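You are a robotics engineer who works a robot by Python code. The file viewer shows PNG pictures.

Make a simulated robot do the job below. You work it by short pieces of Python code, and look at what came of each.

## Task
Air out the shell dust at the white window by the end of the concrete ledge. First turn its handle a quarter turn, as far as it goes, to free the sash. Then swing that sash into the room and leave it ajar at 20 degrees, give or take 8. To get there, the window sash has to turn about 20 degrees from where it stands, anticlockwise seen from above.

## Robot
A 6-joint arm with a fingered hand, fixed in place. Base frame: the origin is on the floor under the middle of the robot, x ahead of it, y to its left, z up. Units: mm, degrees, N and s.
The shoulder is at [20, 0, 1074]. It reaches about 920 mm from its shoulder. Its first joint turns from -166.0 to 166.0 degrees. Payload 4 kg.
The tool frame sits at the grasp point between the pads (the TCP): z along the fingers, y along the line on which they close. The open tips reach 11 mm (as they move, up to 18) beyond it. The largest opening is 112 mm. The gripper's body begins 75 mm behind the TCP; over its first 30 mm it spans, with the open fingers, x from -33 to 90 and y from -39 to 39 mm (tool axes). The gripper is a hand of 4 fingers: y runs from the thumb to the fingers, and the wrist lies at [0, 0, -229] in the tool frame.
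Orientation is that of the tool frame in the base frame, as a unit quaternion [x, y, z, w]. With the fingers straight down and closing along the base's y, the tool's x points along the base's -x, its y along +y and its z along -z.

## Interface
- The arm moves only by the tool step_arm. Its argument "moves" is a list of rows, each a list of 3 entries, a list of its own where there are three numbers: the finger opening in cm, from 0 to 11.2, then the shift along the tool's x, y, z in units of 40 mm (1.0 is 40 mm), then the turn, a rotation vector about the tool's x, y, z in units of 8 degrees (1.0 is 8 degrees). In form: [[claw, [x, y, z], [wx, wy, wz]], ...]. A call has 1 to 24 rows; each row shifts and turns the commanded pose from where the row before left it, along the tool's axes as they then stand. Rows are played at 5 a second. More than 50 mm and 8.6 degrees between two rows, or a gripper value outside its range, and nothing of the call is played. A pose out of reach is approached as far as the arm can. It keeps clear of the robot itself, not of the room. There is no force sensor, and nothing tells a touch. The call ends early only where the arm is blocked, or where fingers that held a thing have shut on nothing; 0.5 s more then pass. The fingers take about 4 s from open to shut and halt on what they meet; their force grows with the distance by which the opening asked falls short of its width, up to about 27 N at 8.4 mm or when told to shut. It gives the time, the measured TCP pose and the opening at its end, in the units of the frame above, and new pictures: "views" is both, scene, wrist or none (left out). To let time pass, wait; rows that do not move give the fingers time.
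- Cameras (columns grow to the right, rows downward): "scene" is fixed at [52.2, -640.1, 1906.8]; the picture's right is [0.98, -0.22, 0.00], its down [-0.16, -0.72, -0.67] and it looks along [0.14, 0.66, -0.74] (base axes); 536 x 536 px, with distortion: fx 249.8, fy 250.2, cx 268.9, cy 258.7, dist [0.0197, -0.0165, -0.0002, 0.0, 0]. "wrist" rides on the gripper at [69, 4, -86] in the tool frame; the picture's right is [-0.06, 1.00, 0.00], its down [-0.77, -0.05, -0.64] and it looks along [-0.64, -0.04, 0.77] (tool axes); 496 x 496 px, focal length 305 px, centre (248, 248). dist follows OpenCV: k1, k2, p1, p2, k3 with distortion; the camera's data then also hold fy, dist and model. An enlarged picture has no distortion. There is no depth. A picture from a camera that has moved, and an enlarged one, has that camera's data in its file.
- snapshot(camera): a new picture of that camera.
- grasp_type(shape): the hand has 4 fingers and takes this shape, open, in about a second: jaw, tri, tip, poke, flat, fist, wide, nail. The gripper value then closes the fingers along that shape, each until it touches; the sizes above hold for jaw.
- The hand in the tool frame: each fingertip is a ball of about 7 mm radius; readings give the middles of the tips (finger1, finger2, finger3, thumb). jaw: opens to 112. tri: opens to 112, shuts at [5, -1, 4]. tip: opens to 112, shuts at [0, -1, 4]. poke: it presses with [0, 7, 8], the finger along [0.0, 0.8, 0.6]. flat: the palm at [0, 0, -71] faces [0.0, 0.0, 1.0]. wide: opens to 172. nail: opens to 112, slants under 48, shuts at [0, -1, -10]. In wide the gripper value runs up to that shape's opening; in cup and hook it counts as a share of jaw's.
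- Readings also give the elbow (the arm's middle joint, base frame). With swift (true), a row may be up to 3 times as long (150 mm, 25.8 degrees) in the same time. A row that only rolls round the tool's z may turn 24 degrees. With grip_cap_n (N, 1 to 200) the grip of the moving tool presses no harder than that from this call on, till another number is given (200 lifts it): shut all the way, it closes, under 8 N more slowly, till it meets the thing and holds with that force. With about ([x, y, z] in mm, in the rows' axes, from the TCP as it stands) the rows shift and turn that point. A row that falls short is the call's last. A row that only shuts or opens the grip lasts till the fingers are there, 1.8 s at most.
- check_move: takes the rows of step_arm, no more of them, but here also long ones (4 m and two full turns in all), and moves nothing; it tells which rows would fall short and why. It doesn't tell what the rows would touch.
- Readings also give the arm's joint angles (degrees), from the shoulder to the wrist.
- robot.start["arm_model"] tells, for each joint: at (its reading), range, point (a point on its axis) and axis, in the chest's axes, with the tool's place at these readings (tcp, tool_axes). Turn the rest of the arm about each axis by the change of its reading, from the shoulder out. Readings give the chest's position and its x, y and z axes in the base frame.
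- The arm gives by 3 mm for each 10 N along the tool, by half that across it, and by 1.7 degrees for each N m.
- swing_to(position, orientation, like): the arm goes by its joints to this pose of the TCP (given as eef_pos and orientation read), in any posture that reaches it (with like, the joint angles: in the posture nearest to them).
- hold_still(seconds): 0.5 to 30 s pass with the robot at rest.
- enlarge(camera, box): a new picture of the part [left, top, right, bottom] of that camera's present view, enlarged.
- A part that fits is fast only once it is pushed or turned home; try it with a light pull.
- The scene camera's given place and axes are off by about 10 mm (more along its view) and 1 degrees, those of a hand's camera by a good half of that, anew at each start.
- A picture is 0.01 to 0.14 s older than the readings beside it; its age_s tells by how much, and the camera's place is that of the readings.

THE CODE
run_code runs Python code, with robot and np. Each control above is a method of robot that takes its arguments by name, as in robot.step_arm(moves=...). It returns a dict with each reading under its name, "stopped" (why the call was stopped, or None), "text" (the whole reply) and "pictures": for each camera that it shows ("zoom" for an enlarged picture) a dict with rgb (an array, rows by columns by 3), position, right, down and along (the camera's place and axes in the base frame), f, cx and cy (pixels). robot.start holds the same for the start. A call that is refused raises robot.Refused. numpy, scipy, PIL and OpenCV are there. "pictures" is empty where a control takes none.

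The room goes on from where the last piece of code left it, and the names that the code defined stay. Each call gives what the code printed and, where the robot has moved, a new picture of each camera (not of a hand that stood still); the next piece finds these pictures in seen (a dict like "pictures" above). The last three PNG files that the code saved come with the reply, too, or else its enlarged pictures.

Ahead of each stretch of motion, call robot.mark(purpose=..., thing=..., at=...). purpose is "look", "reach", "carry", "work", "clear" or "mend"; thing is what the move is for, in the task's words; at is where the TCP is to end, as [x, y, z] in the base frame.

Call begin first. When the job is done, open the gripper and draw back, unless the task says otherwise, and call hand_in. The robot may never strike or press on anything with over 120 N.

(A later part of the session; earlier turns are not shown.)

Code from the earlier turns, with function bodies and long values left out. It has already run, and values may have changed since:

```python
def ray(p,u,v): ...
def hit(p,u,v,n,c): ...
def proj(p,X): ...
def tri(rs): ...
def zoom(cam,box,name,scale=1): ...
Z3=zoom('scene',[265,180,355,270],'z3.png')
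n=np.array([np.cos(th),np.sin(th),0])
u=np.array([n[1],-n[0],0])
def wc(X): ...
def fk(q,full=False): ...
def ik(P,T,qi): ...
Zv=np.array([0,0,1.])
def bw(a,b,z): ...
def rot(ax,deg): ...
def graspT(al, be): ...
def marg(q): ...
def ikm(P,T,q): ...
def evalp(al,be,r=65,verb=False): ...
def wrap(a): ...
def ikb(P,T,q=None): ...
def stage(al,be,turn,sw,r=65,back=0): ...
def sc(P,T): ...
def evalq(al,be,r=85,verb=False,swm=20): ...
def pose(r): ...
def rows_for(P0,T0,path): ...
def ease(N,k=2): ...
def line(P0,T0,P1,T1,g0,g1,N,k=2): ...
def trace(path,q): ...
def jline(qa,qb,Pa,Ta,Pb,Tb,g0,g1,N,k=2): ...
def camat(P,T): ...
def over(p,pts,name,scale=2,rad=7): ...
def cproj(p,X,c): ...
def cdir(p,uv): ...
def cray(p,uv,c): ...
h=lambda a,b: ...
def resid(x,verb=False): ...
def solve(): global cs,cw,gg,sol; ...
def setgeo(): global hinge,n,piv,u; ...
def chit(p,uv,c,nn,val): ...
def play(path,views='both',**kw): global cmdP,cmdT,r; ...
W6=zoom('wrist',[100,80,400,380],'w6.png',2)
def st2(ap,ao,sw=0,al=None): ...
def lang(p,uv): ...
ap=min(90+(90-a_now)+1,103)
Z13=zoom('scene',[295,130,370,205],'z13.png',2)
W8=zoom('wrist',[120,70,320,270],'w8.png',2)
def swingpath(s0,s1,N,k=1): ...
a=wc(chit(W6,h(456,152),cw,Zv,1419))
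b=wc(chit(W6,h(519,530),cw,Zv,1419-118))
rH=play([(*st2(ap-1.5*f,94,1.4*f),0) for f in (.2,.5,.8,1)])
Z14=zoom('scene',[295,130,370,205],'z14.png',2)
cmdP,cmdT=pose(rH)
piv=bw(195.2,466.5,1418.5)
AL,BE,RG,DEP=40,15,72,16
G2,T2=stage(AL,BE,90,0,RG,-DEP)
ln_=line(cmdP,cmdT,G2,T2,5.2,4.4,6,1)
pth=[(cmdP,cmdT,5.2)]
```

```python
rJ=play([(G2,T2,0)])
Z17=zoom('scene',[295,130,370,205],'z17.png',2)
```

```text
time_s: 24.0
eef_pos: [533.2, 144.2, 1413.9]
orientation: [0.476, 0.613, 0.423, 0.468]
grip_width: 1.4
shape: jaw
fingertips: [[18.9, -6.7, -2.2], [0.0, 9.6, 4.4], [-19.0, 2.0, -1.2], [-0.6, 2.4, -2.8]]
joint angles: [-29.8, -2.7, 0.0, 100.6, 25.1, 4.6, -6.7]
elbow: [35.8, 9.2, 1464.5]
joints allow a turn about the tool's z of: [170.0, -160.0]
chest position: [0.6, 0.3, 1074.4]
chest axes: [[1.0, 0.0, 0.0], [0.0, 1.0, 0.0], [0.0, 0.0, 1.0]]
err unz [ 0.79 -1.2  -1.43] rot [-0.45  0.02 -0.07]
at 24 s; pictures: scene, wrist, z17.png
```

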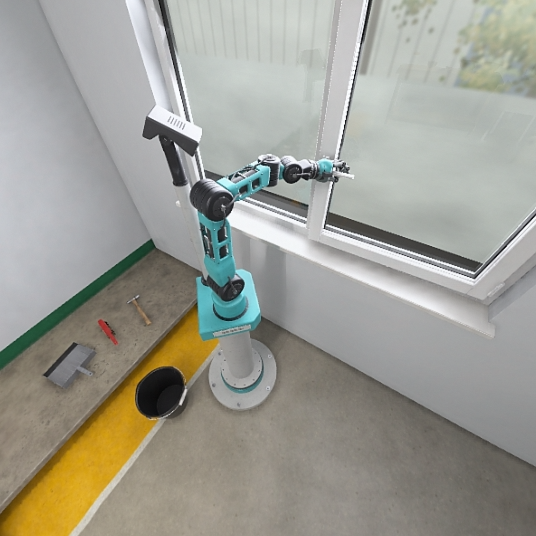

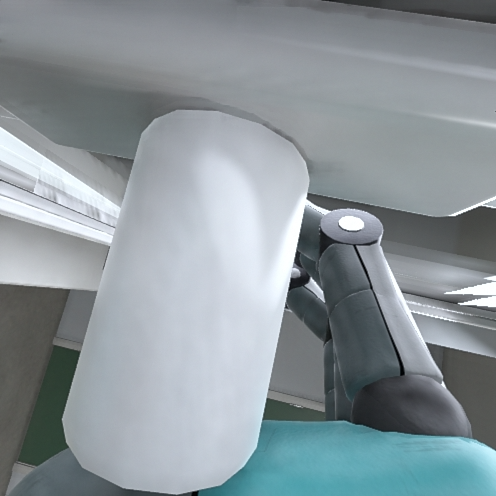

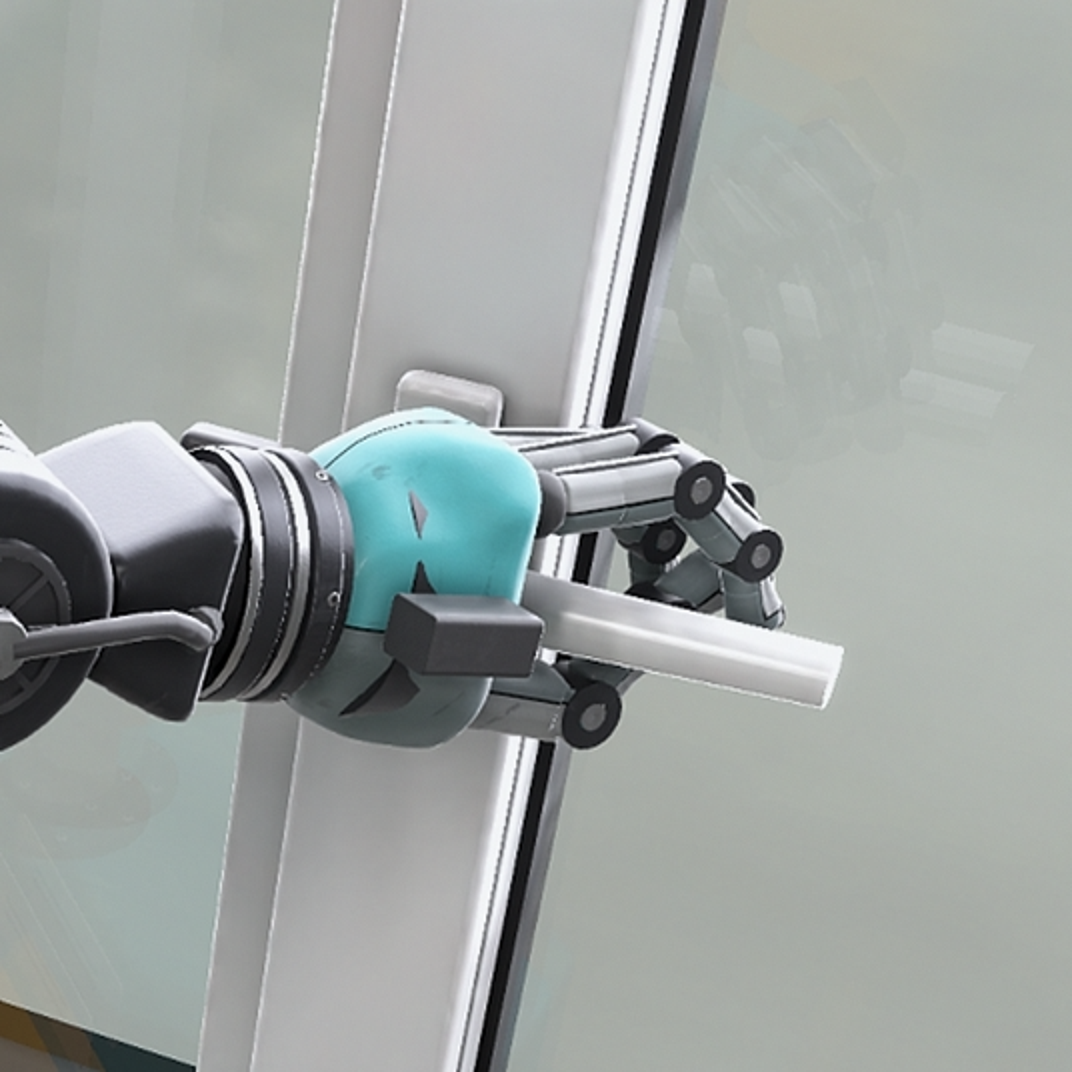

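```python
hinge=bw(925,503,0)
def ang(X,X0):
    a=(X-hinge)[:2];b=(X0-hinge)[:2]
    return np.degrees(np.arctan2(b[0]*a[1]-b[1]*a[0],a@b)),np.linalg.norm(a)-np.linalg.norm(b)
tip0=chit(Z13,h(858,630),cs,Zv,1418.5)
print(ang(chit(Z17,h(832,679),cs,Zv,1418.5),tip0))
def swp(s0,s1,N,k):
    return [(*stage(AL,BE,90,s0+(s1-s0)*t,RG,-DEP),0) for t in ease(N,k)]
pth=swp(0,18.6,24,5)
qe=trace(pth,np.array(rJ['joint angles']))
print(robot.check_move(moves=rows_for(cmdP,cmdT,pth))['text'])
```

```text
(np.float64(2.4906467918790094), np.float64(-0.3037833883743133))
[ 277.56  476.5  1415.33] [-29.41  -3.07   0.   101.03  24.39   4.19  -6.42] 0.0 cam [ 160.4   476.55 1415.22]
[ 277.72  472.81 1415.33] [-28.76  -3.69   0.   101.66  23.43   4.12  -6.53] 0.0 cam [ 160.57  472.19 1415.22]
[ 278.    467.28 1415.33] [-27.73  -4.6    0.   102.58  21.94   4.03  -6.73] 0.0 cam [ 160.86  465.66 1415.22]
[ 278.45  459.91 1415.33] [-26.25  -5.78   0.   103.74  19.85   3.94  -7.01] 0.0 cam [ 161.33  456.96 1415.22]
[ 279.13  450.71 1415.33] [-24.21  -7.21   0.   105.11  17.05   3.88  -7.41] 0.0 cam [ 162.07  446.09 1415.22]
[ 280.12  439.68 1415.33] [-21.46  -8.85   0.   106.62  13.39   3.87  -7.93] 0.0 cam [ 163.15  433.07 1415.22]
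[ 281.29  428.68 1415.33] [-18.35 -10.39   0.   107.99   9.37   3.93  -8.5 ] 0.0 cam [ 164.46  420.06 1415.22]
[ 282.66  417.69 1415.33] [-14.85 -11.81   0.   109.21   4.97   4.05  -9.11] 0.0 cam [ 165.98  407.08 1415.22]
[ 284.21  406.73 1415.33] [-10.93 -13.09   0.   110.28   0.16   4.23  -9.74] 0.0 cam [ 167.73  394.12 1415.22]
[ 285.95  395.79 1415.33] [ -6.58 -14.2    0.   111.21  -5.07   4.45 -10.4 ] 0.0 cam [ 169.7   381.2  1415.22]
[ 287.87  384.89 1415.33] [ -1.82 -15.13   0.   111.97 -10.71   4.71 -11.06] 0.0 cam [ 171.89  368.32 1415.22]
[ 289.98  374.02 1415.33] [  3.3  -15.85   0.   112.57 -16.72   5.   -11.74] 0.0 cam [ 174.31  355.47 1415.22]
[ 292.28  363.19 1415.33] [  8.73 -16.34   0.   113.   -23.02   5.3  -12.42] 0.0 cam [ 176.94  342.66 1415.22]
[ 294.76  352.4  1415.33] [ 14.34 -16.58   0.   113.27 -29.49   5.62 -13.12] 0.0 cam [ 179.78  329.91 1415.22]
[ 297.42  341.66 1415.33] [ 20.   -16.56   0.   113.37 -36.02   5.95 -13.85] 0.0 cam [ 182.85  317.2  1415.22]
[ 300.27  330.96 1415.33] [ 25.58 -16.29   0.   113.3  -42.45   6.29 -14.59] 0.0 cam [ 186.13  304.55 1415.22]
[ 303.3   320.31 1415.33] [ 30.95 -15.78   0.   113.07 -48.67   6.66 -15.35] 0.0 cam [ 189.63  291.95 1415.22]
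[ 306.51  309.71 1415.33] [ 36.01 -15.04   0.   112.68 -54.56   7.05 -16.12] 0.0 cam [ 193.34  279.42 1415.22]
[ 309.91  299.18 1415.33] [ 40.69 -14.09   0.   112.13 -60.07   7.49 -16.88] 0.0 cam [ 197.27  266.95 1415.22]
[ 312.87  290.44 1415.33] [ 44.27 -13.16   0.   111.56 -64.34   7.88 -17.49] 0.0 cam [ 200.71  256.62 1415.22]
[ 315.33  283.48 1415.33] [ 46.92 -12.34   0.   111.02 -67.54   8.21 -17.96] 0.0 cam [ 203.56  248.38 1415.22]
[ 317.23  278.28 1415.33] [ 48.79 -11.67   0.   110.57 -69.82   8.47 -18.29] 0.0 cam [ 205.76  242.23 1415.22]
[ 318.52  274.82 1415.33] [ 49.97 -11.21   0.   110.25 -71.28   8.64 -18.51] 0.0 cam [ 207.26  238.14 1415.22]
[ 319.17  273.1  1415.33] [ 50.55 -10.98   0.   110.09 -72.     8.73 -18.61] 0.0 cam [ 208.01  236.09 1415.22]
every row is in reach
fingertips at the last pose, as now bent (base frame): [[409.0, -16.0, 1405.0], [425.0, -26.0, 1423.0], [426.0, -48.0, 1419.0], [417.0, -31.0, 1419.0]]
at 24 s; pictures: scene, wrist
```

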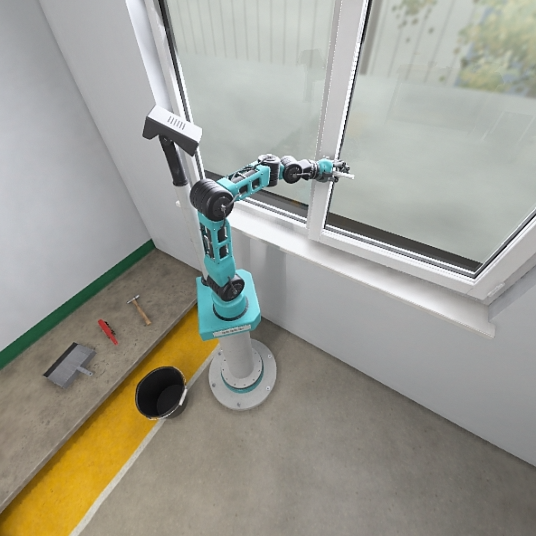

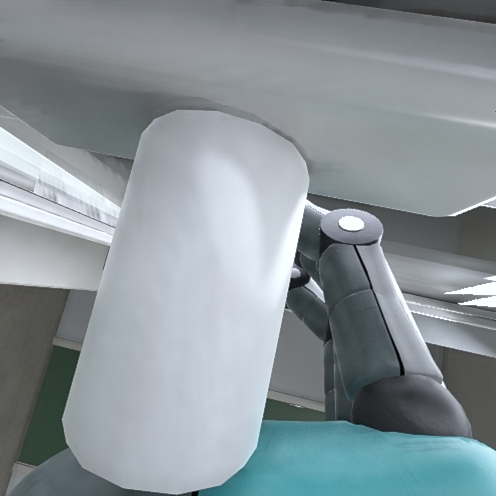

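```python
SW=18.4
pth=swp(0,SW,24,5)
robot.mark(purpose='work',thing='window sash',at=[float(x) for x in pth[-1][0]])
rK=play(pth)
Z18=zoom('scene',[280,170,370,260],'z18.png',2)
Z19=zoom('scene',[250,100,510,360],'z19.png',2)
```

```text
time_s: 25.0
eef_pos: [530.7, 141.0, 1414.3]
orientation: [0.473, 0.615, 0.426, 0.466]
grip_width: 0.0
shape: jaw
fingertips: [[18.4, -7.5, -0.7], [-0.5, 10.6, 6.5], [-18.9, 0.8, -0.4], [-0.6, 4.0, -2.0]]
joint angles: [-28.7, -3.7, 0.0, 101.5, 23.3, 4.6, -6.8]
elbow: [35.5, 4.6, 1461.8]
joints allow a turn about the tool's z of: [180.0, -160.0]
chest position: [0.6, 0.3, 1074.4]
chest axes: [[1.0, 0.0, 0.0], [0.0, 1.0, 0.0], [0.0, 0.0, 1.0]]
stopped in row 3: the held thing left the tool; the commanded pose is now the measured one
err unz [-39.63 197.89  -1.03] rot [ -0.37  -0.04 -17.89]
at 25 s; pictures: scene, wrist, z18.png, z19.png
```

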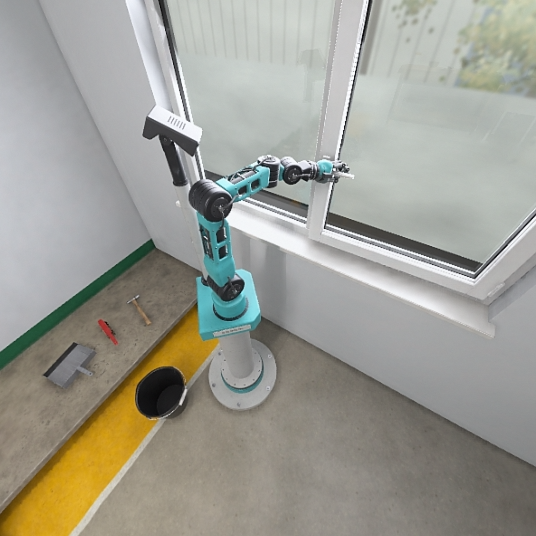

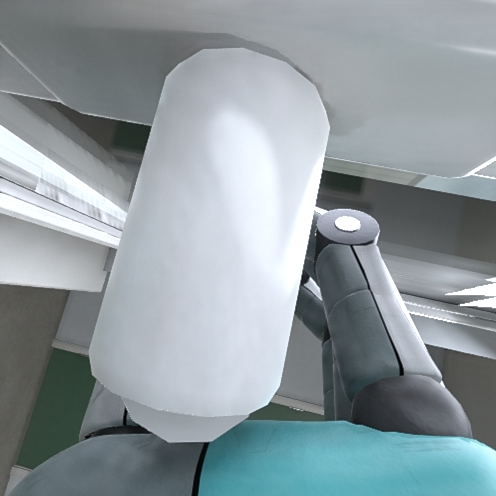

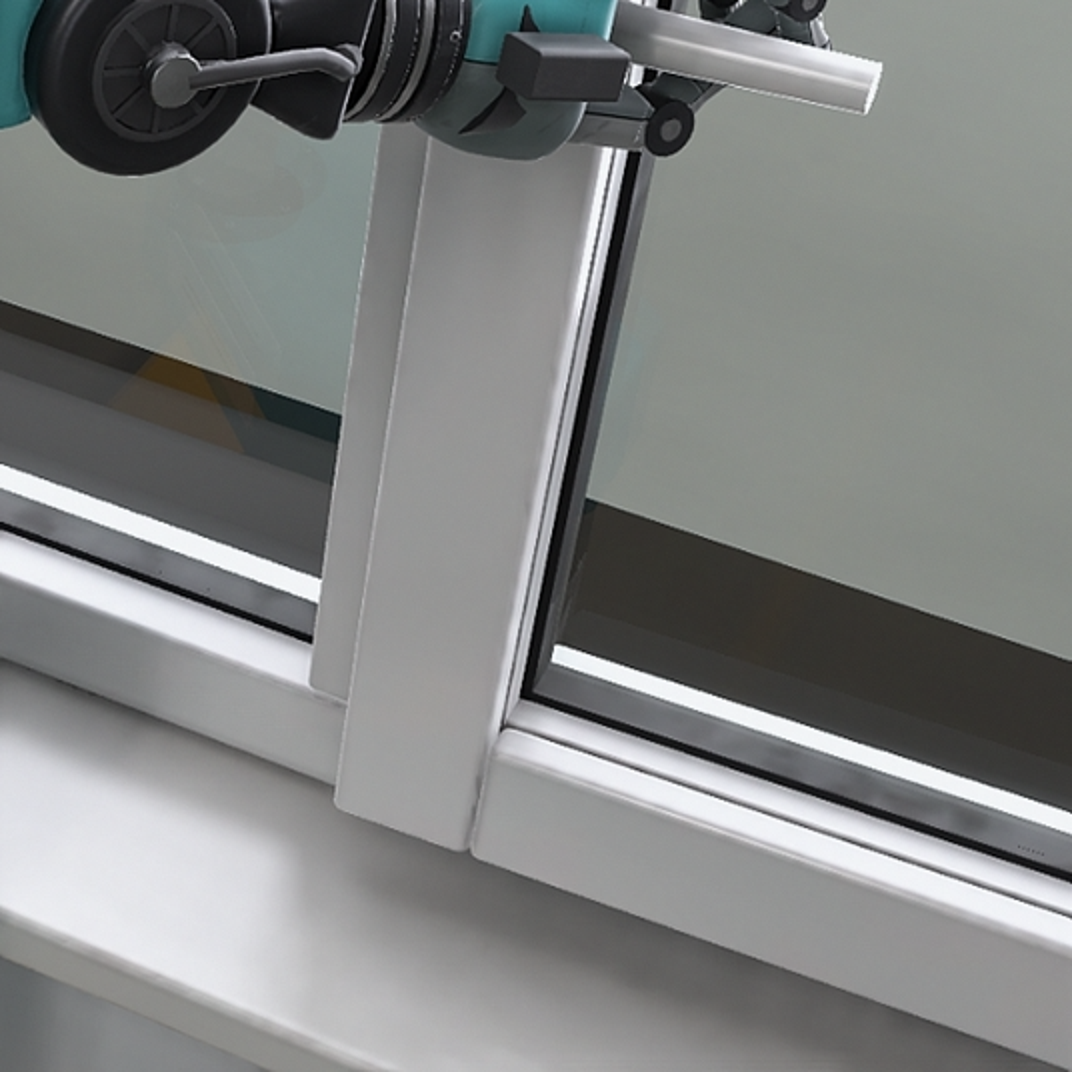

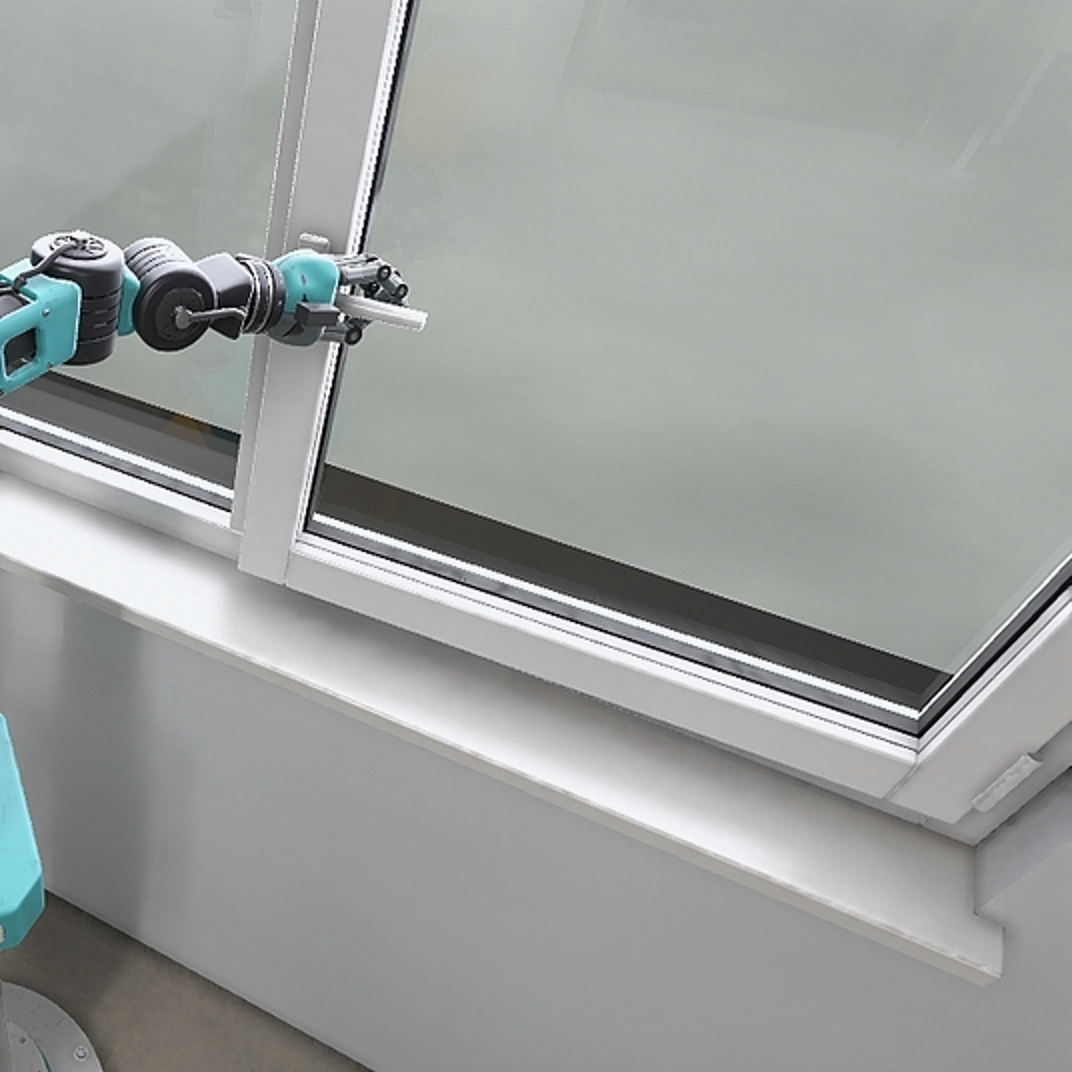

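```python
cmdP,cmdT=pose(rK)
s_now=ang(cmdP,G2)[0];print(s_now)
SW=18.6
pth=swp(s_now,SW,24,5)
robot.mark(purpose='work',thing='window sash',at=[float(x) for x in pth[-1][0]])
rL=play(pth)
if rL['stopped']: cmdP,cmdT=pose(rL)
Z18=zoom('scene',[270,170,390,290],'z18.png',2)
Z19=zoom('scene',[250,100,510,360],'z19.png',2)
```

```text
0.467612079244542
time_s: 30.3
eef_pos: [418.8, -30.2, 1416.1]
orientation: [0.371, 0.679, 0.497, 0.392]
grip_width: 0.0
shape: jaw
fingertips: [[18.9, 2.0, 4.4], [-0.6, 6.6, 6.7], [-18.9, 6.7, 3.5], [0.8, -4.1, 3.2]]
joint angles: [50.6, -11.0, 0.0, 109.8, -72.1, 8.9, -18.3]
elbow: [-2.1, 29.0, 1462.5]
joints allow a turn about the tool's z of: [190.0, -150.0]
chest position: [0.6, 0.3, 1074.4]
chest axes: [[1.0, 0.0, 0.0], [0.0, 1.0, 0.0], [0.0, 0.0, 1.0]]
err unz [ 0.16 -0.45  0.77] rot [0.07 0.14 0.05]
at 31 s; pictures: scene, wrist, z18.png, z19.png
```

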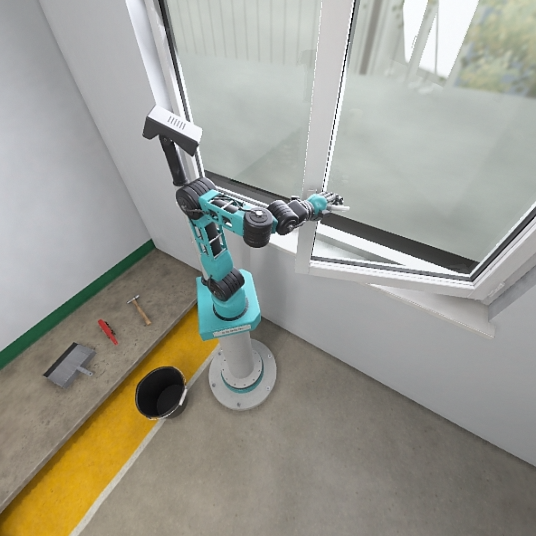

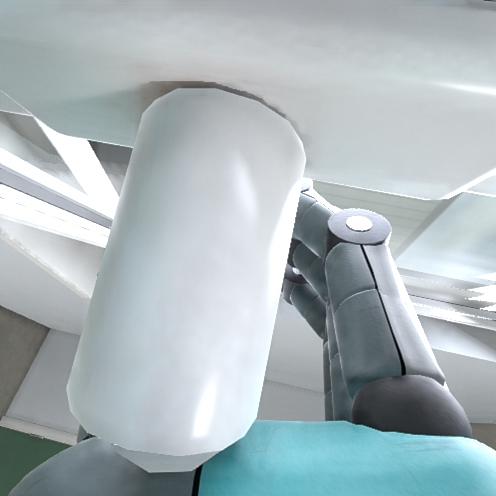

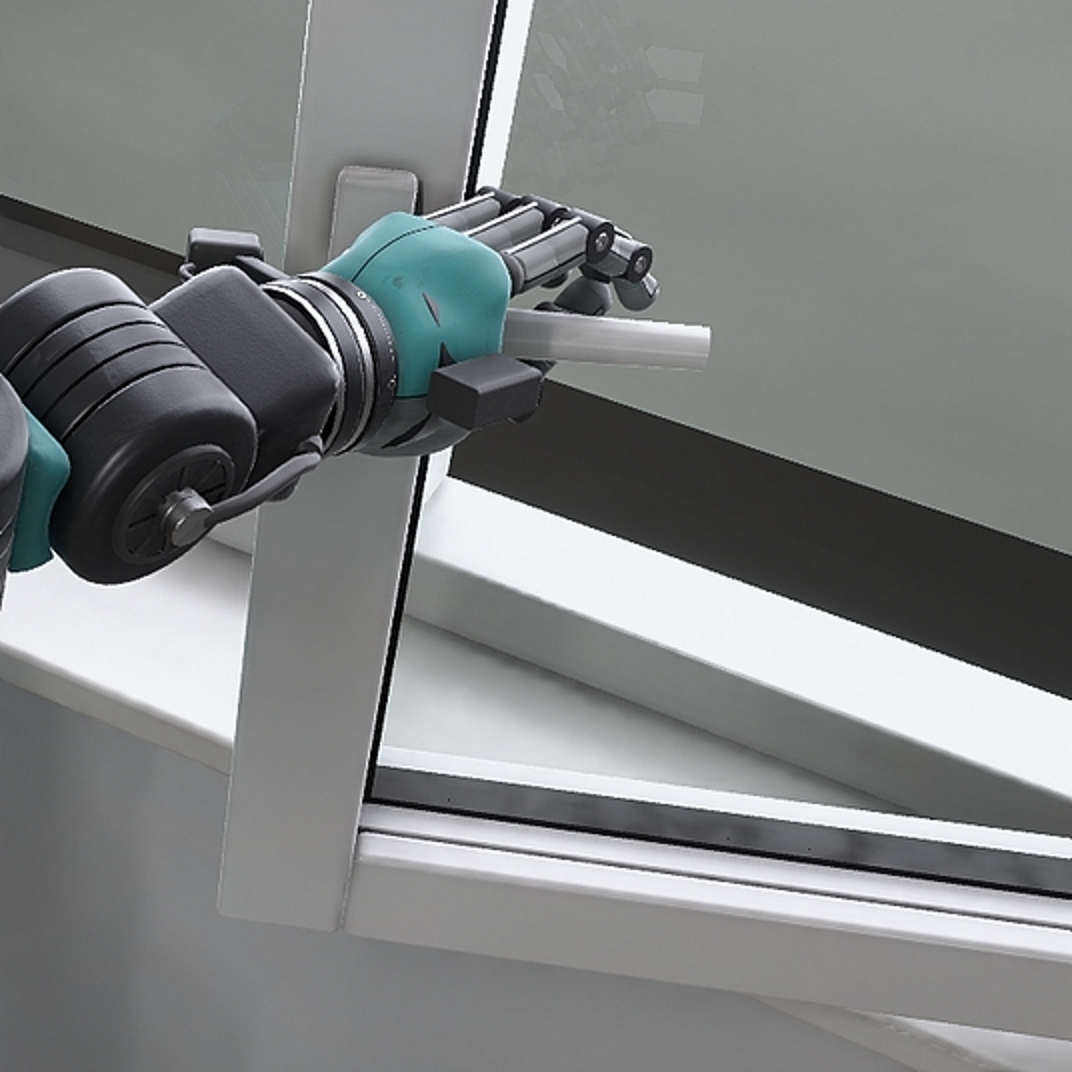

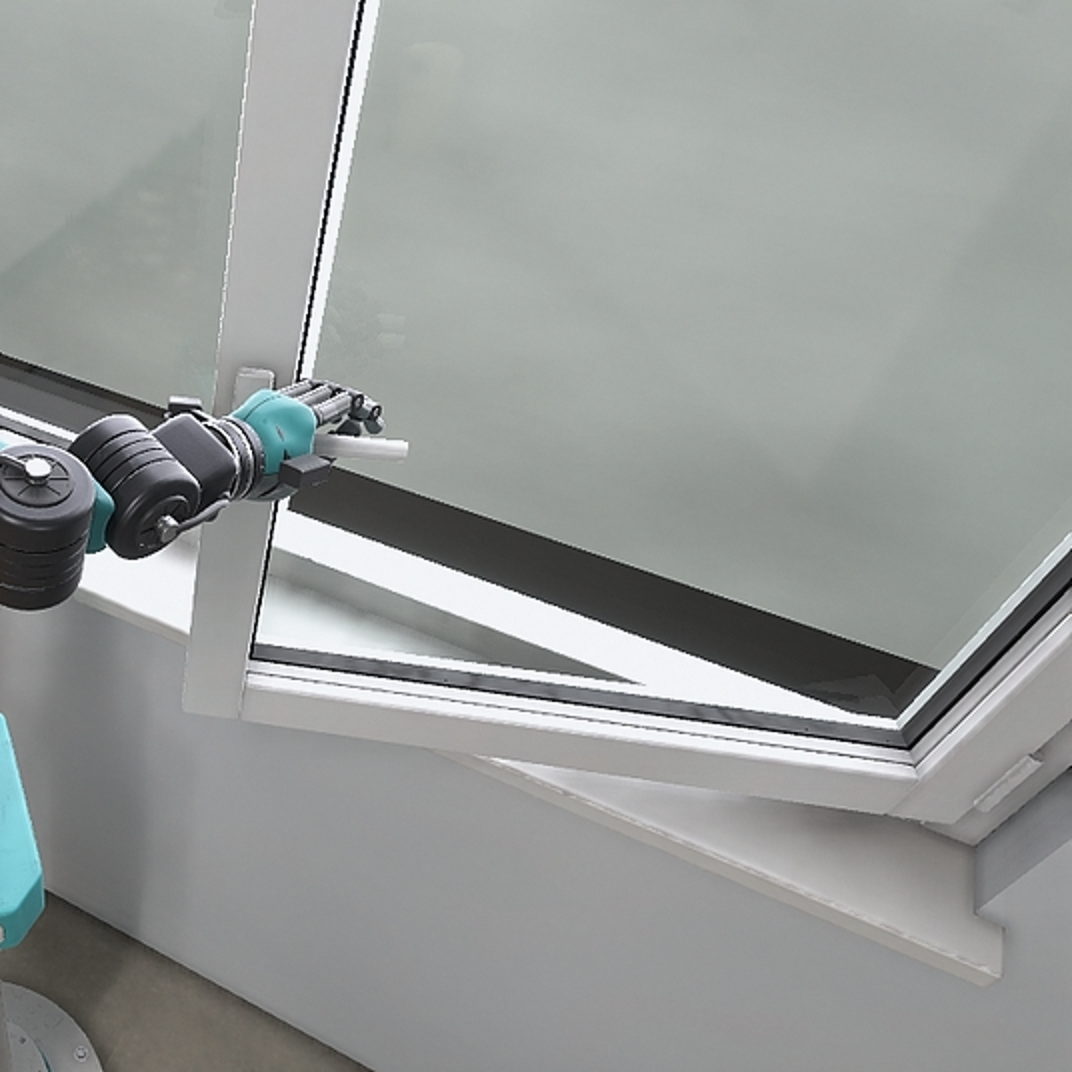

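```python
zb=gg['zb']
print('tip',ang(chit(Z18,h(709,348),cs,Zv,1418.5),tip0))
BL0=chit(Z3,h(543,645),cs,Zv,zb);JB0=chit(Z3,h(674,695),cs,Zv,zb)
print('BL',ang(chit(Z18,h(218,914),cs,Zv,zb),BL0),'JB',ang(chit(Z18,h(338,933),cs,Zv,zb),JB0))
print('mirror',wc(chit(Z14,h(1038,370),cs,Zv,1418.5)))
ax=np.array([20,.5,0])
angs=[.2,.4,.6,.8,1.0,1.2,1.4,1.7,2.1,2.8,4,6,9,12.5,16,19.5,22,23.5,24]
pth=[]
for i,a in enumerate(angs):
    R=rot(Zv,-a);pth.append((ax+R@(cmdP-ax)+Zv*min(3,.4*(i+1)),R@cmdT,min(7.0,.7*(i+1))))
trace(pth,np.array(rL['joint angles']))
print(robot.check_move(moves=rows_for(cmdP,cmdT,pth))['text'])
```

```text
tip (np.float64(20.62866993313938), np.float64(-3.610849756598668))
BL (np.float64(20.49600824321785), np.float64(-0.4201833019960759)) JB (np.float64(20.579252329180207), np.float64(0.689553547316109))
mirror [ 311.17  634.97 1418.5 ]
[ 320.07  272.03 1415.73] [ 50.75 -10.98   0.   109.99 -72.01   8.76 -18.52] 0.0 cam [ 208.79  235.41 1415.62]
[ 320.97  270.96 1416.13] [ 50.95 -10.97   0.   109.9  -72.03   8.79 -18.44] 0.0 cam [ 209.56  234.73 1416.02]
[ 321.86  269.89 1416.53] [ 51.16 -10.97   0.   109.81 -72.04   8.82 -18.35] 0.0 cam [ 210.33  234.05 1416.42]
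[ 322.75  268.81 1416.93] [ 51.36 -10.97   0.   109.72 -72.06   8.85 -18.26] 0.0 cam [ 211.09  233.36 1416.82]
[ 323.64  267.73 1417.33] [ 51.56 -10.97   0.   109.62 -72.07   8.87 -18.17] 0.0 cam [ 211.85  232.67 1417.22]
[ 324.52  266.65 1417.73] [ 51.76 -10.96   0.   109.53 -72.09   8.9  -18.09] 0.0 cam [ 212.61  231.98 1417.62]
[ 325.4   265.56 1418.13] [ 51.96 -10.96   0.   109.44 -72.1    8.93 -18.  ] 0.0 cam [ 213.37  231.28 1418.02]
[ 326.71  263.93 1418.33] [ 52.26 -10.96   0.   109.39 -72.11   8.94 -17.96] 0.0 cam [ 214.51  230.24 1418.22]
[ 328.45  261.74 1418.33] [ 52.66 -10.96   0.   109.39 -72.11   8.94 -17.96] 0.0 cam [ 216.01  228.83 1418.22]
[ 331.44  257.87 1418.33] [ 53.36 -10.96   0.   109.39 -72.11   8.94 -17.96] 0.0 cam [ 218.61  226.35 1418.22]
[ 336.47  251.17 1418.33] [ 54.56 -10.96   0.   109.39 -72.11   8.94 -17.96] 0.0 cam [ 223.01  222.01 1418.22]
[ 344.54  239.77 1418.33] [ 56.56 -10.96   0.   109.39 -72.11   8.94 -17.96] 0.0 cam [ 230.12  214.59 1418.22]
[ 355.88  222.15 1418.33] [ 59.56 -10.96   0.   109.39 -72.11   8.94 -17.96] 0.0 cam [ 240.3   203.   1418.22]
[ 367.93  200.89 1418.33] [ 63.06 -10.96   0.   109.39 -72.11   8.94 -17.96] 0.0 cam [ 251.4   188.82 1418.22]
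[ 378.65  178.93 1418.33] [ 66.56 -10.96   0.   109.39 -72.11   8.94 -17.96] 0.0 cam [ 261.6   174.   1418.22]
[ 388.01  156.35 1418.33] [ 70.06 -10.96   0.   109.39 -72.11   8.94 -17.96] 0.0 cam [ 270.88  158.58 1418.22]
[ 393.85  139.9  1418.33] [ 72.56 -10.96   0.   109.39 -72.11   8.94 -17.96] 0.0 cam [ 276.93  147.23 1418.22]
[ 397.    129.91 1418.33] [ 74.06 -10.96   0.   109.39 -72.11   8.94 -17.96] 0.0 cam [ 280.31  140.3  1418.22]
[ 398.    126.56 1418.33] [ 74.56 -10.96   0.   109.39 -72.11   8.94 -17.96] 0.0 cam [ 281.4   137.97 1418.22]
every row is in reach
fingertips at the last pose, as now bent (base frame): [[374.0, -171.0, 1416.0], [379.0, -189.0, 1425.0], [377.0, -208.0, 1426.0], [373.0, -190.0, 1415.0]]
at 31 s; pictures: scene, wrist
```

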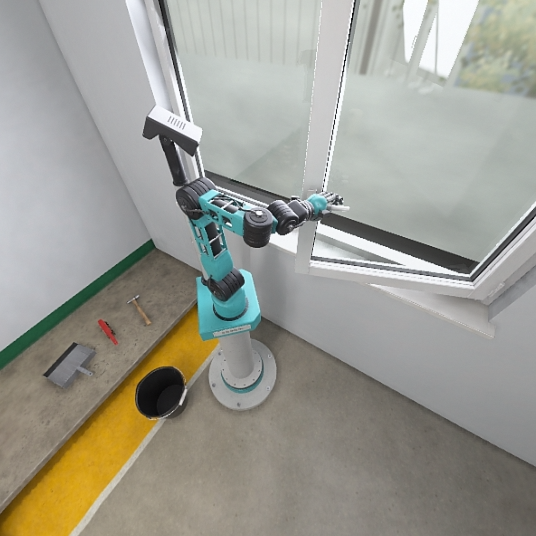

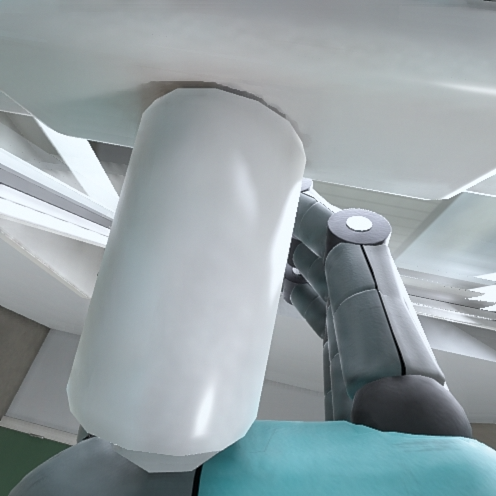

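```python
Rs=rot(Zv,20.55);n2=Rs@n;u2=Rs@u;piv2=hinge+Rs@(piv-hinge)
cpt=np.array([70,0,-86.]);C0=cmdP+cmdT@cpt
ds=[1,2,3,4,5,6,7,8,10,13,20,32,50,72,96,118,134,144,148]
pth=[]
for i,d in enumerate(ds):
    T=rot(Zv,-0.14*d)@cmdT
    C=C0-d*n2+u2*0.25*max(0,d-45)+Zv*min(3,.4*(i+1))
    pth.append((C-T@cpt,T,min(7.0,.7*(i+1))))
trace(pth,np.array(rL['joint angles']))
for P,T,g in pth[8:]:
    f=lambda v:np.array([(P+T@np.array(v)-piv2)@a for a in (u2,n2,Zv)])
    print(f([85,0,-78]),f([62,0,-93]),f([19,g*5+7,5]),f([0,-g*5-8,3]))
print(robot.check_move(moves=rows_for(cmdP,cmdT,pth))['text'])
```

```text
[ 319.65  271.92 1415.73] [ 50.83 -10.99   0.   110.01 -72.14   8.78 -18.53] 0.0 cam [ 208.41  235.19 1415.62]
[ 320.14  270.75 1416.13] [ 51.1  -11.     0.   109.94 -72.29   8.83 -18.46] 0.0 cam [ 208.8   234.29 1416.02]
[ 320.62  269.58 1416.53] [ 51.37 -11.02   0.   109.87 -72.43   8.87 -18.38] 0.0 cam [ 209.19  233.39 1416.42]
[ 321.1   268.4  1416.93] [ 51.65 -11.03   0.   109.79 -72.58   8.92 -18.3 ] 0.0 cam [ 209.58  232.49 1416.82]
[ 321.58  267.23 1417.33] [ 51.92 -11.04   0.   109.71 -72.72   8.96 -18.22] 0.0 cam [ 209.98  231.59 1417.22]
[ 322.06  266.05 1417.73] [ 52.2  -11.05   0.   109.64 -72.86   9.01 -18.14] 0.0 cam [ 210.37  230.68 1417.62]
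[ 322.54  264.88 1418.13] [ 52.47 -11.06   0.   109.56 -73.01   9.05 -18.07] 0.0 cam [ 210.76  229.78 1418.02]
[ 323.01  263.7  1418.33] [ 52.74 -11.07   0.   109.53 -73.15   9.08 -18.03] 0.0 cam [ 211.16  228.88 1418.22]
[ 323.97  261.35 1418.33] [ 53.28 -11.09   0.   109.56 -73.4    9.12 -18.05] 0.0 cam [ 211.94  227.08 1418.22]
[ 325.4   257.82 1418.33] [ 54.1  -11.12   0.   109.6  -73.79   9.17 -18.08] 0.0 cam [ 213.12  224.37 1418.22]
[ 328.71  249.58 1418.33] [ 55.98 -11.16   0.   109.67 -74.67   9.29 -18.15] 0.0 cam [ 215.88  218.05 1418.22]
[ 334.31  235.41 1418.33] [ 59.17 -11.17   0.   109.75 -76.14   9.49 -18.27] 0.0 cam [ 220.61  207.2  1418.22]
[ 343.73  214.52 1418.33] [ 63.58 -10.88   0.   109.59 -77.98   9.74 -18.46] 0.0 cam [ 228.9   191.34 1418.22]
[ 358.7   190.28 1418.33] [ 67.83  -9.9    0.   108.8  -79.09   9.88 -18.69] 0.0 cam [ 242.78  173.3  1418.22]
[ 374.68  163.71 1418.33] [ 71.92  -8.69   0.   107.75 -79.78   9.96 -18.87] 0.0 cam [ 257.96  153.56 1418.22]
[ 389.    139.27 1418.33] [ 75.19  -7.46   0.   106.63 -79.95   9.97 -18.98] 0.0 cam [ 271.91  135.4  1418.22]
[ 399.22  121.45 1418.33] [ 77.31  -6.53   0.   105.72 -79.83   9.95 -19.01] 0.0 cam [ 282.07  122.16 1418.22]
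[ 405.53  110.29 1418.33] [ 78.52  -5.92   0.   105.12 -79.65   9.92 -19.  ] 0.0 cam [ 288.43  113.87 1418.22]
[ 408.03  105.83 1418.33] [ 78.99  -5.68   0.   104.87 -79.55   9.9  -19.  ] 0.0 cam [ 290.97  110.55 1418.22]
[-33.15  23.01   1.15] [-26.67  -2.79   7.95] [72.36 47.29 32.86] [ 83.65  13.1  -38.92]
[-33.04  20.05   1.15] [-26.75  -5.8    7.95] [72.71 44.46 36.24] [ 83.63   8.38 -42.3 ]
[-32.77  13.14   1.15] [-26.92 -12.82   7.95] [73.37 35.73 36.24] [ 83.68  -0.52 -42.3 ]
[-32.31   1.28   1.15] [-27.22 -24.83   7.95] [74.45 20.75 36.24] [ 83.69 -15.79 -42.3 ]
[-30.36 -16.53   1.15] [-26.43 -42.85   7.95] [77.16 -1.77 36.24] [ 84.78 -38.68 -42.3 ]
[-23.99 -38.35   1.15] [-21.48 -64.83   7.95] [ 84.16 -29.39  36.24] [ 89.79 -66.65 -42.3 ]
[-17.03 -62.2    1.15] [-16.08 -88.78   7.95] [ 91.46 -59.59  36.24] [ 94.89 -97.12 -42.3 ]
[-10.65 -84.11   1.15] [ -11.13 -110.71    7.95] [ 97.82 -87.33  36.24] [  99.23 -125.    -42.3 ]
[  -6.01 -100.08    1.15] [  -7.52 -126.64    7.95] [ 102.26 -107.54   36.24] [ 102.2  -145.23  -42.3 ]
[  -3.1  -110.07    1.15] [  -5.27 -136.58    7.95] [ 104.95 -120.17   36.24] [ 103.96 -157.85  -42.3 ]
[  -1.94 -114.07    1.15] [  -4.36 -140.56    7.95] [ 106.01 -125.23   36.24] [ 104.65 -162.89  -42.3 ]
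every row is in reach
fingertips at the last pose, as now bent (base frame): [[365.0, -193.0, 1416.0], [371.0, -210.0, 1425.0], [370.0, -229.0, 1426.0], [365.0, -212.0, 1415.0]]
at 31 s; pictures: scene, wrist
```

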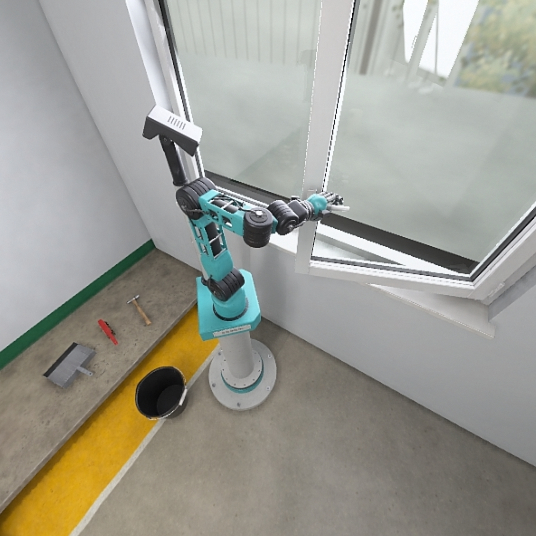

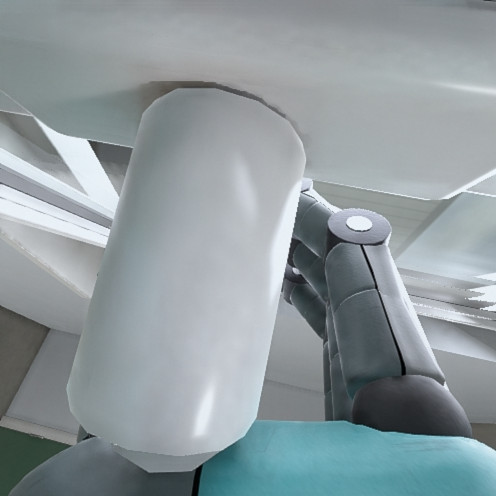

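```python
pth=[(P,T,min(9.0,.7*(i+1))) for i,(P,T,g) in enumerate(pth)]
robot.mark(purpose='clear',thing='window handle',at=[float(x) for x in pth[-1][0]])
rM=play(pth)
Z20=zoom('scene',[270,170,390,290],'z20.png',2)
Z21=zoom('scene',[250,100,510,360],'z21.png',2)
```

```text
time_s: 35.2
eef_pos: [362.1, -212.6, 1417.4]
orientation: [0.488, 0.602, 0.417, 0.475]
grip_width: 89.4
shape: jaw
fingertips: [[19.0, 51.3, 5.0], [-0.7, 51.7, 4.4], [-18.9, 51.8, 4.2], [-0.2, -52.5, 3.1]]
joint angles: [79.5, -5.7, 0.0, 104.8, -80.0, 10.1, -18.7]
elbow: [22.2, 3.6, 1463.4]
joints allow a turn about the tool's z of: [190.0, -150.0]
chest position: [0.6, 0.3, 1074.4]
chest axes: [[1.0, 0.0, 0.0], [0.0, 1.0, 0.0], [0.0, 0.0, 1.0]]
err unz [-0.95 -2.85 -0.93] rot [-0.06  0.17 -0.05]
at 35 s; pictures: scene, wrist, z20.png, z21.png
```

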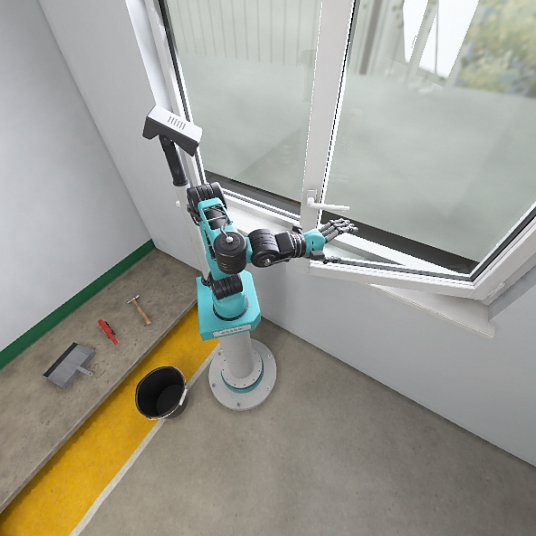

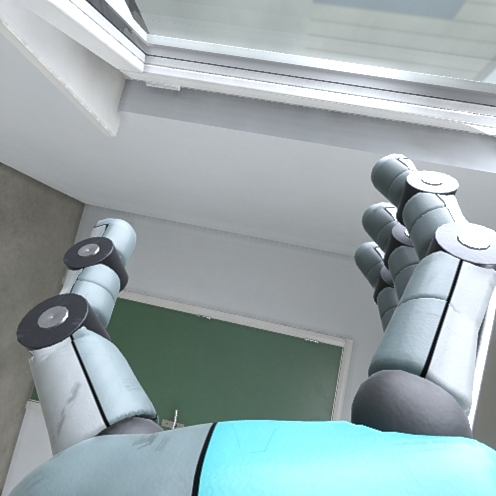

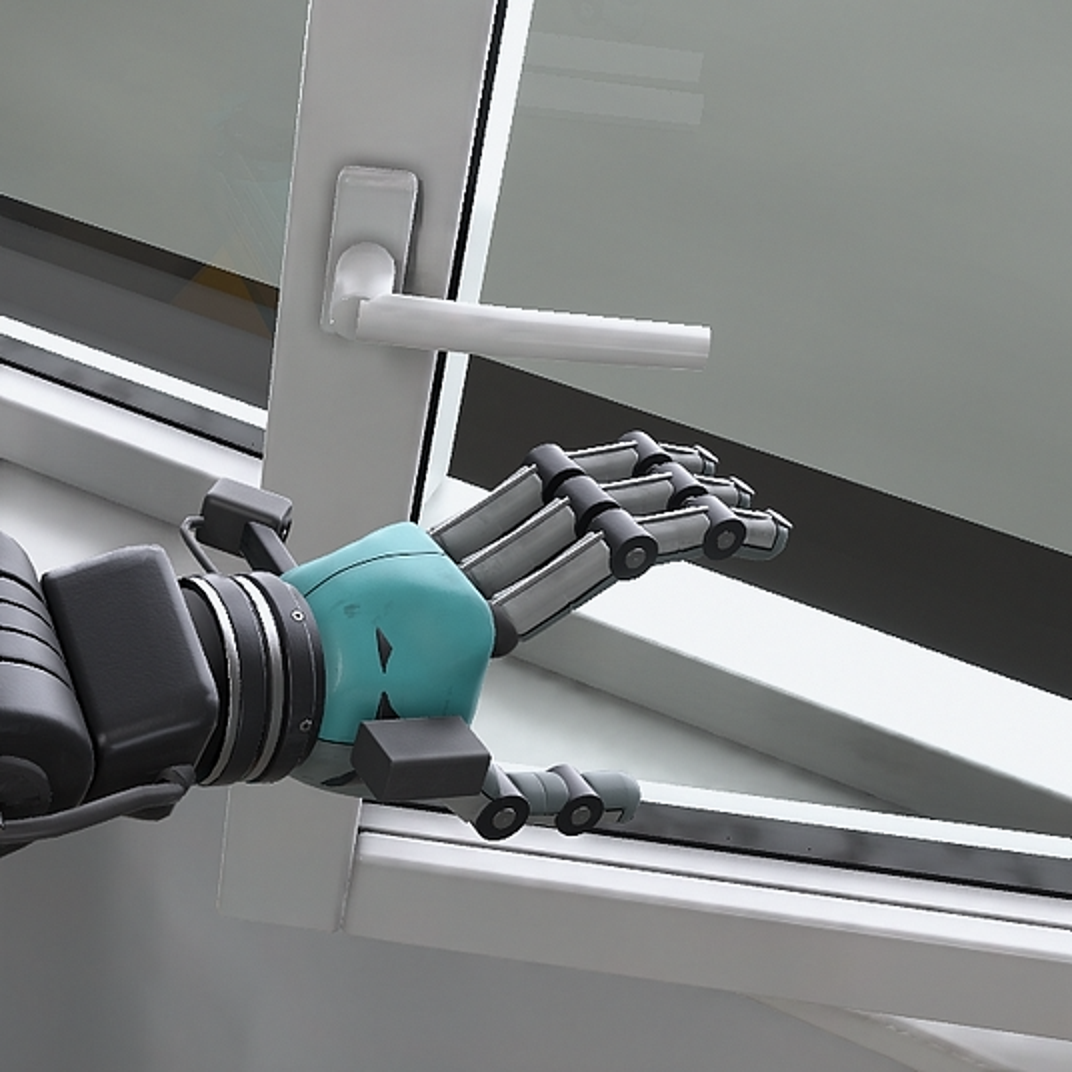

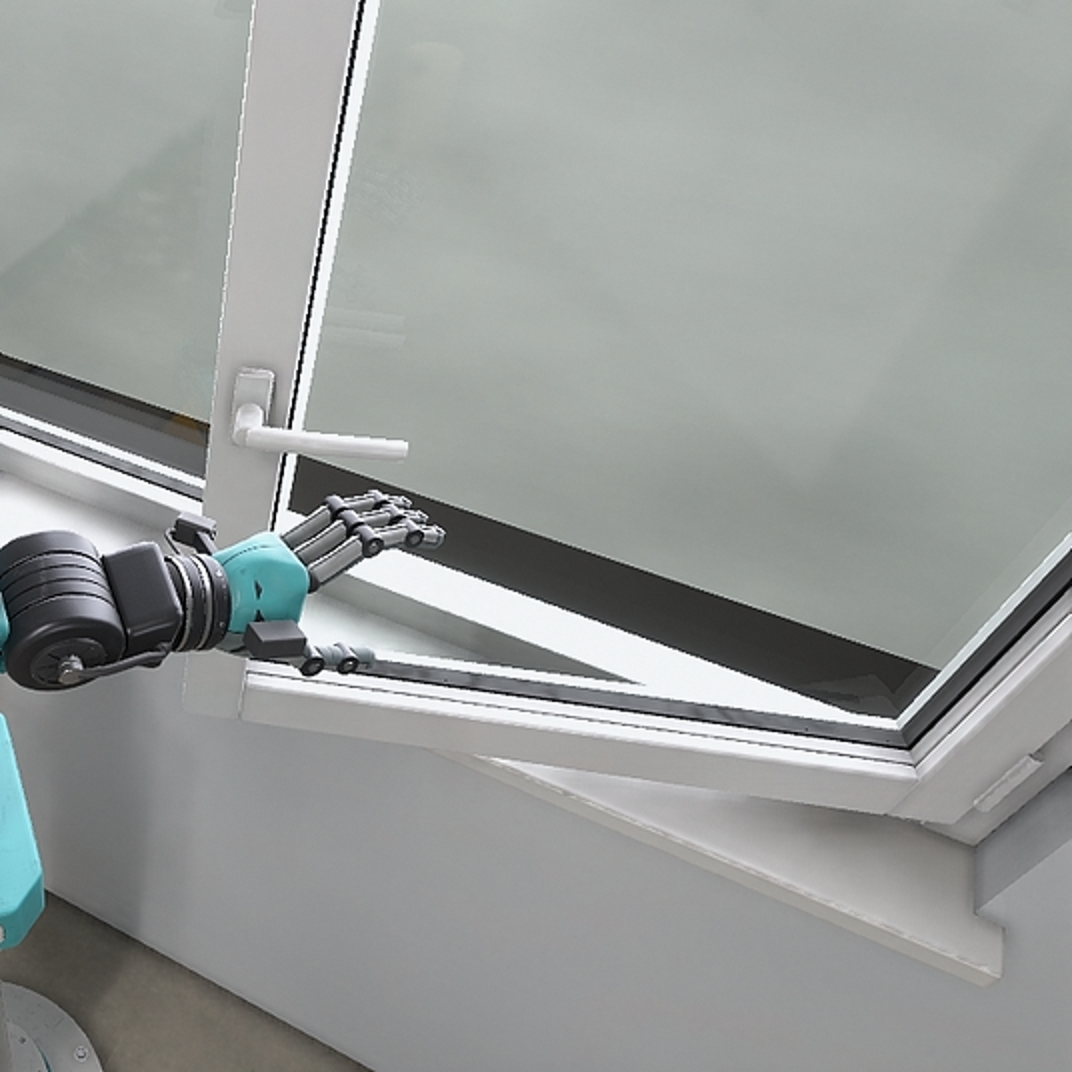

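Request:
hand_in()

```text
Handed in.
```

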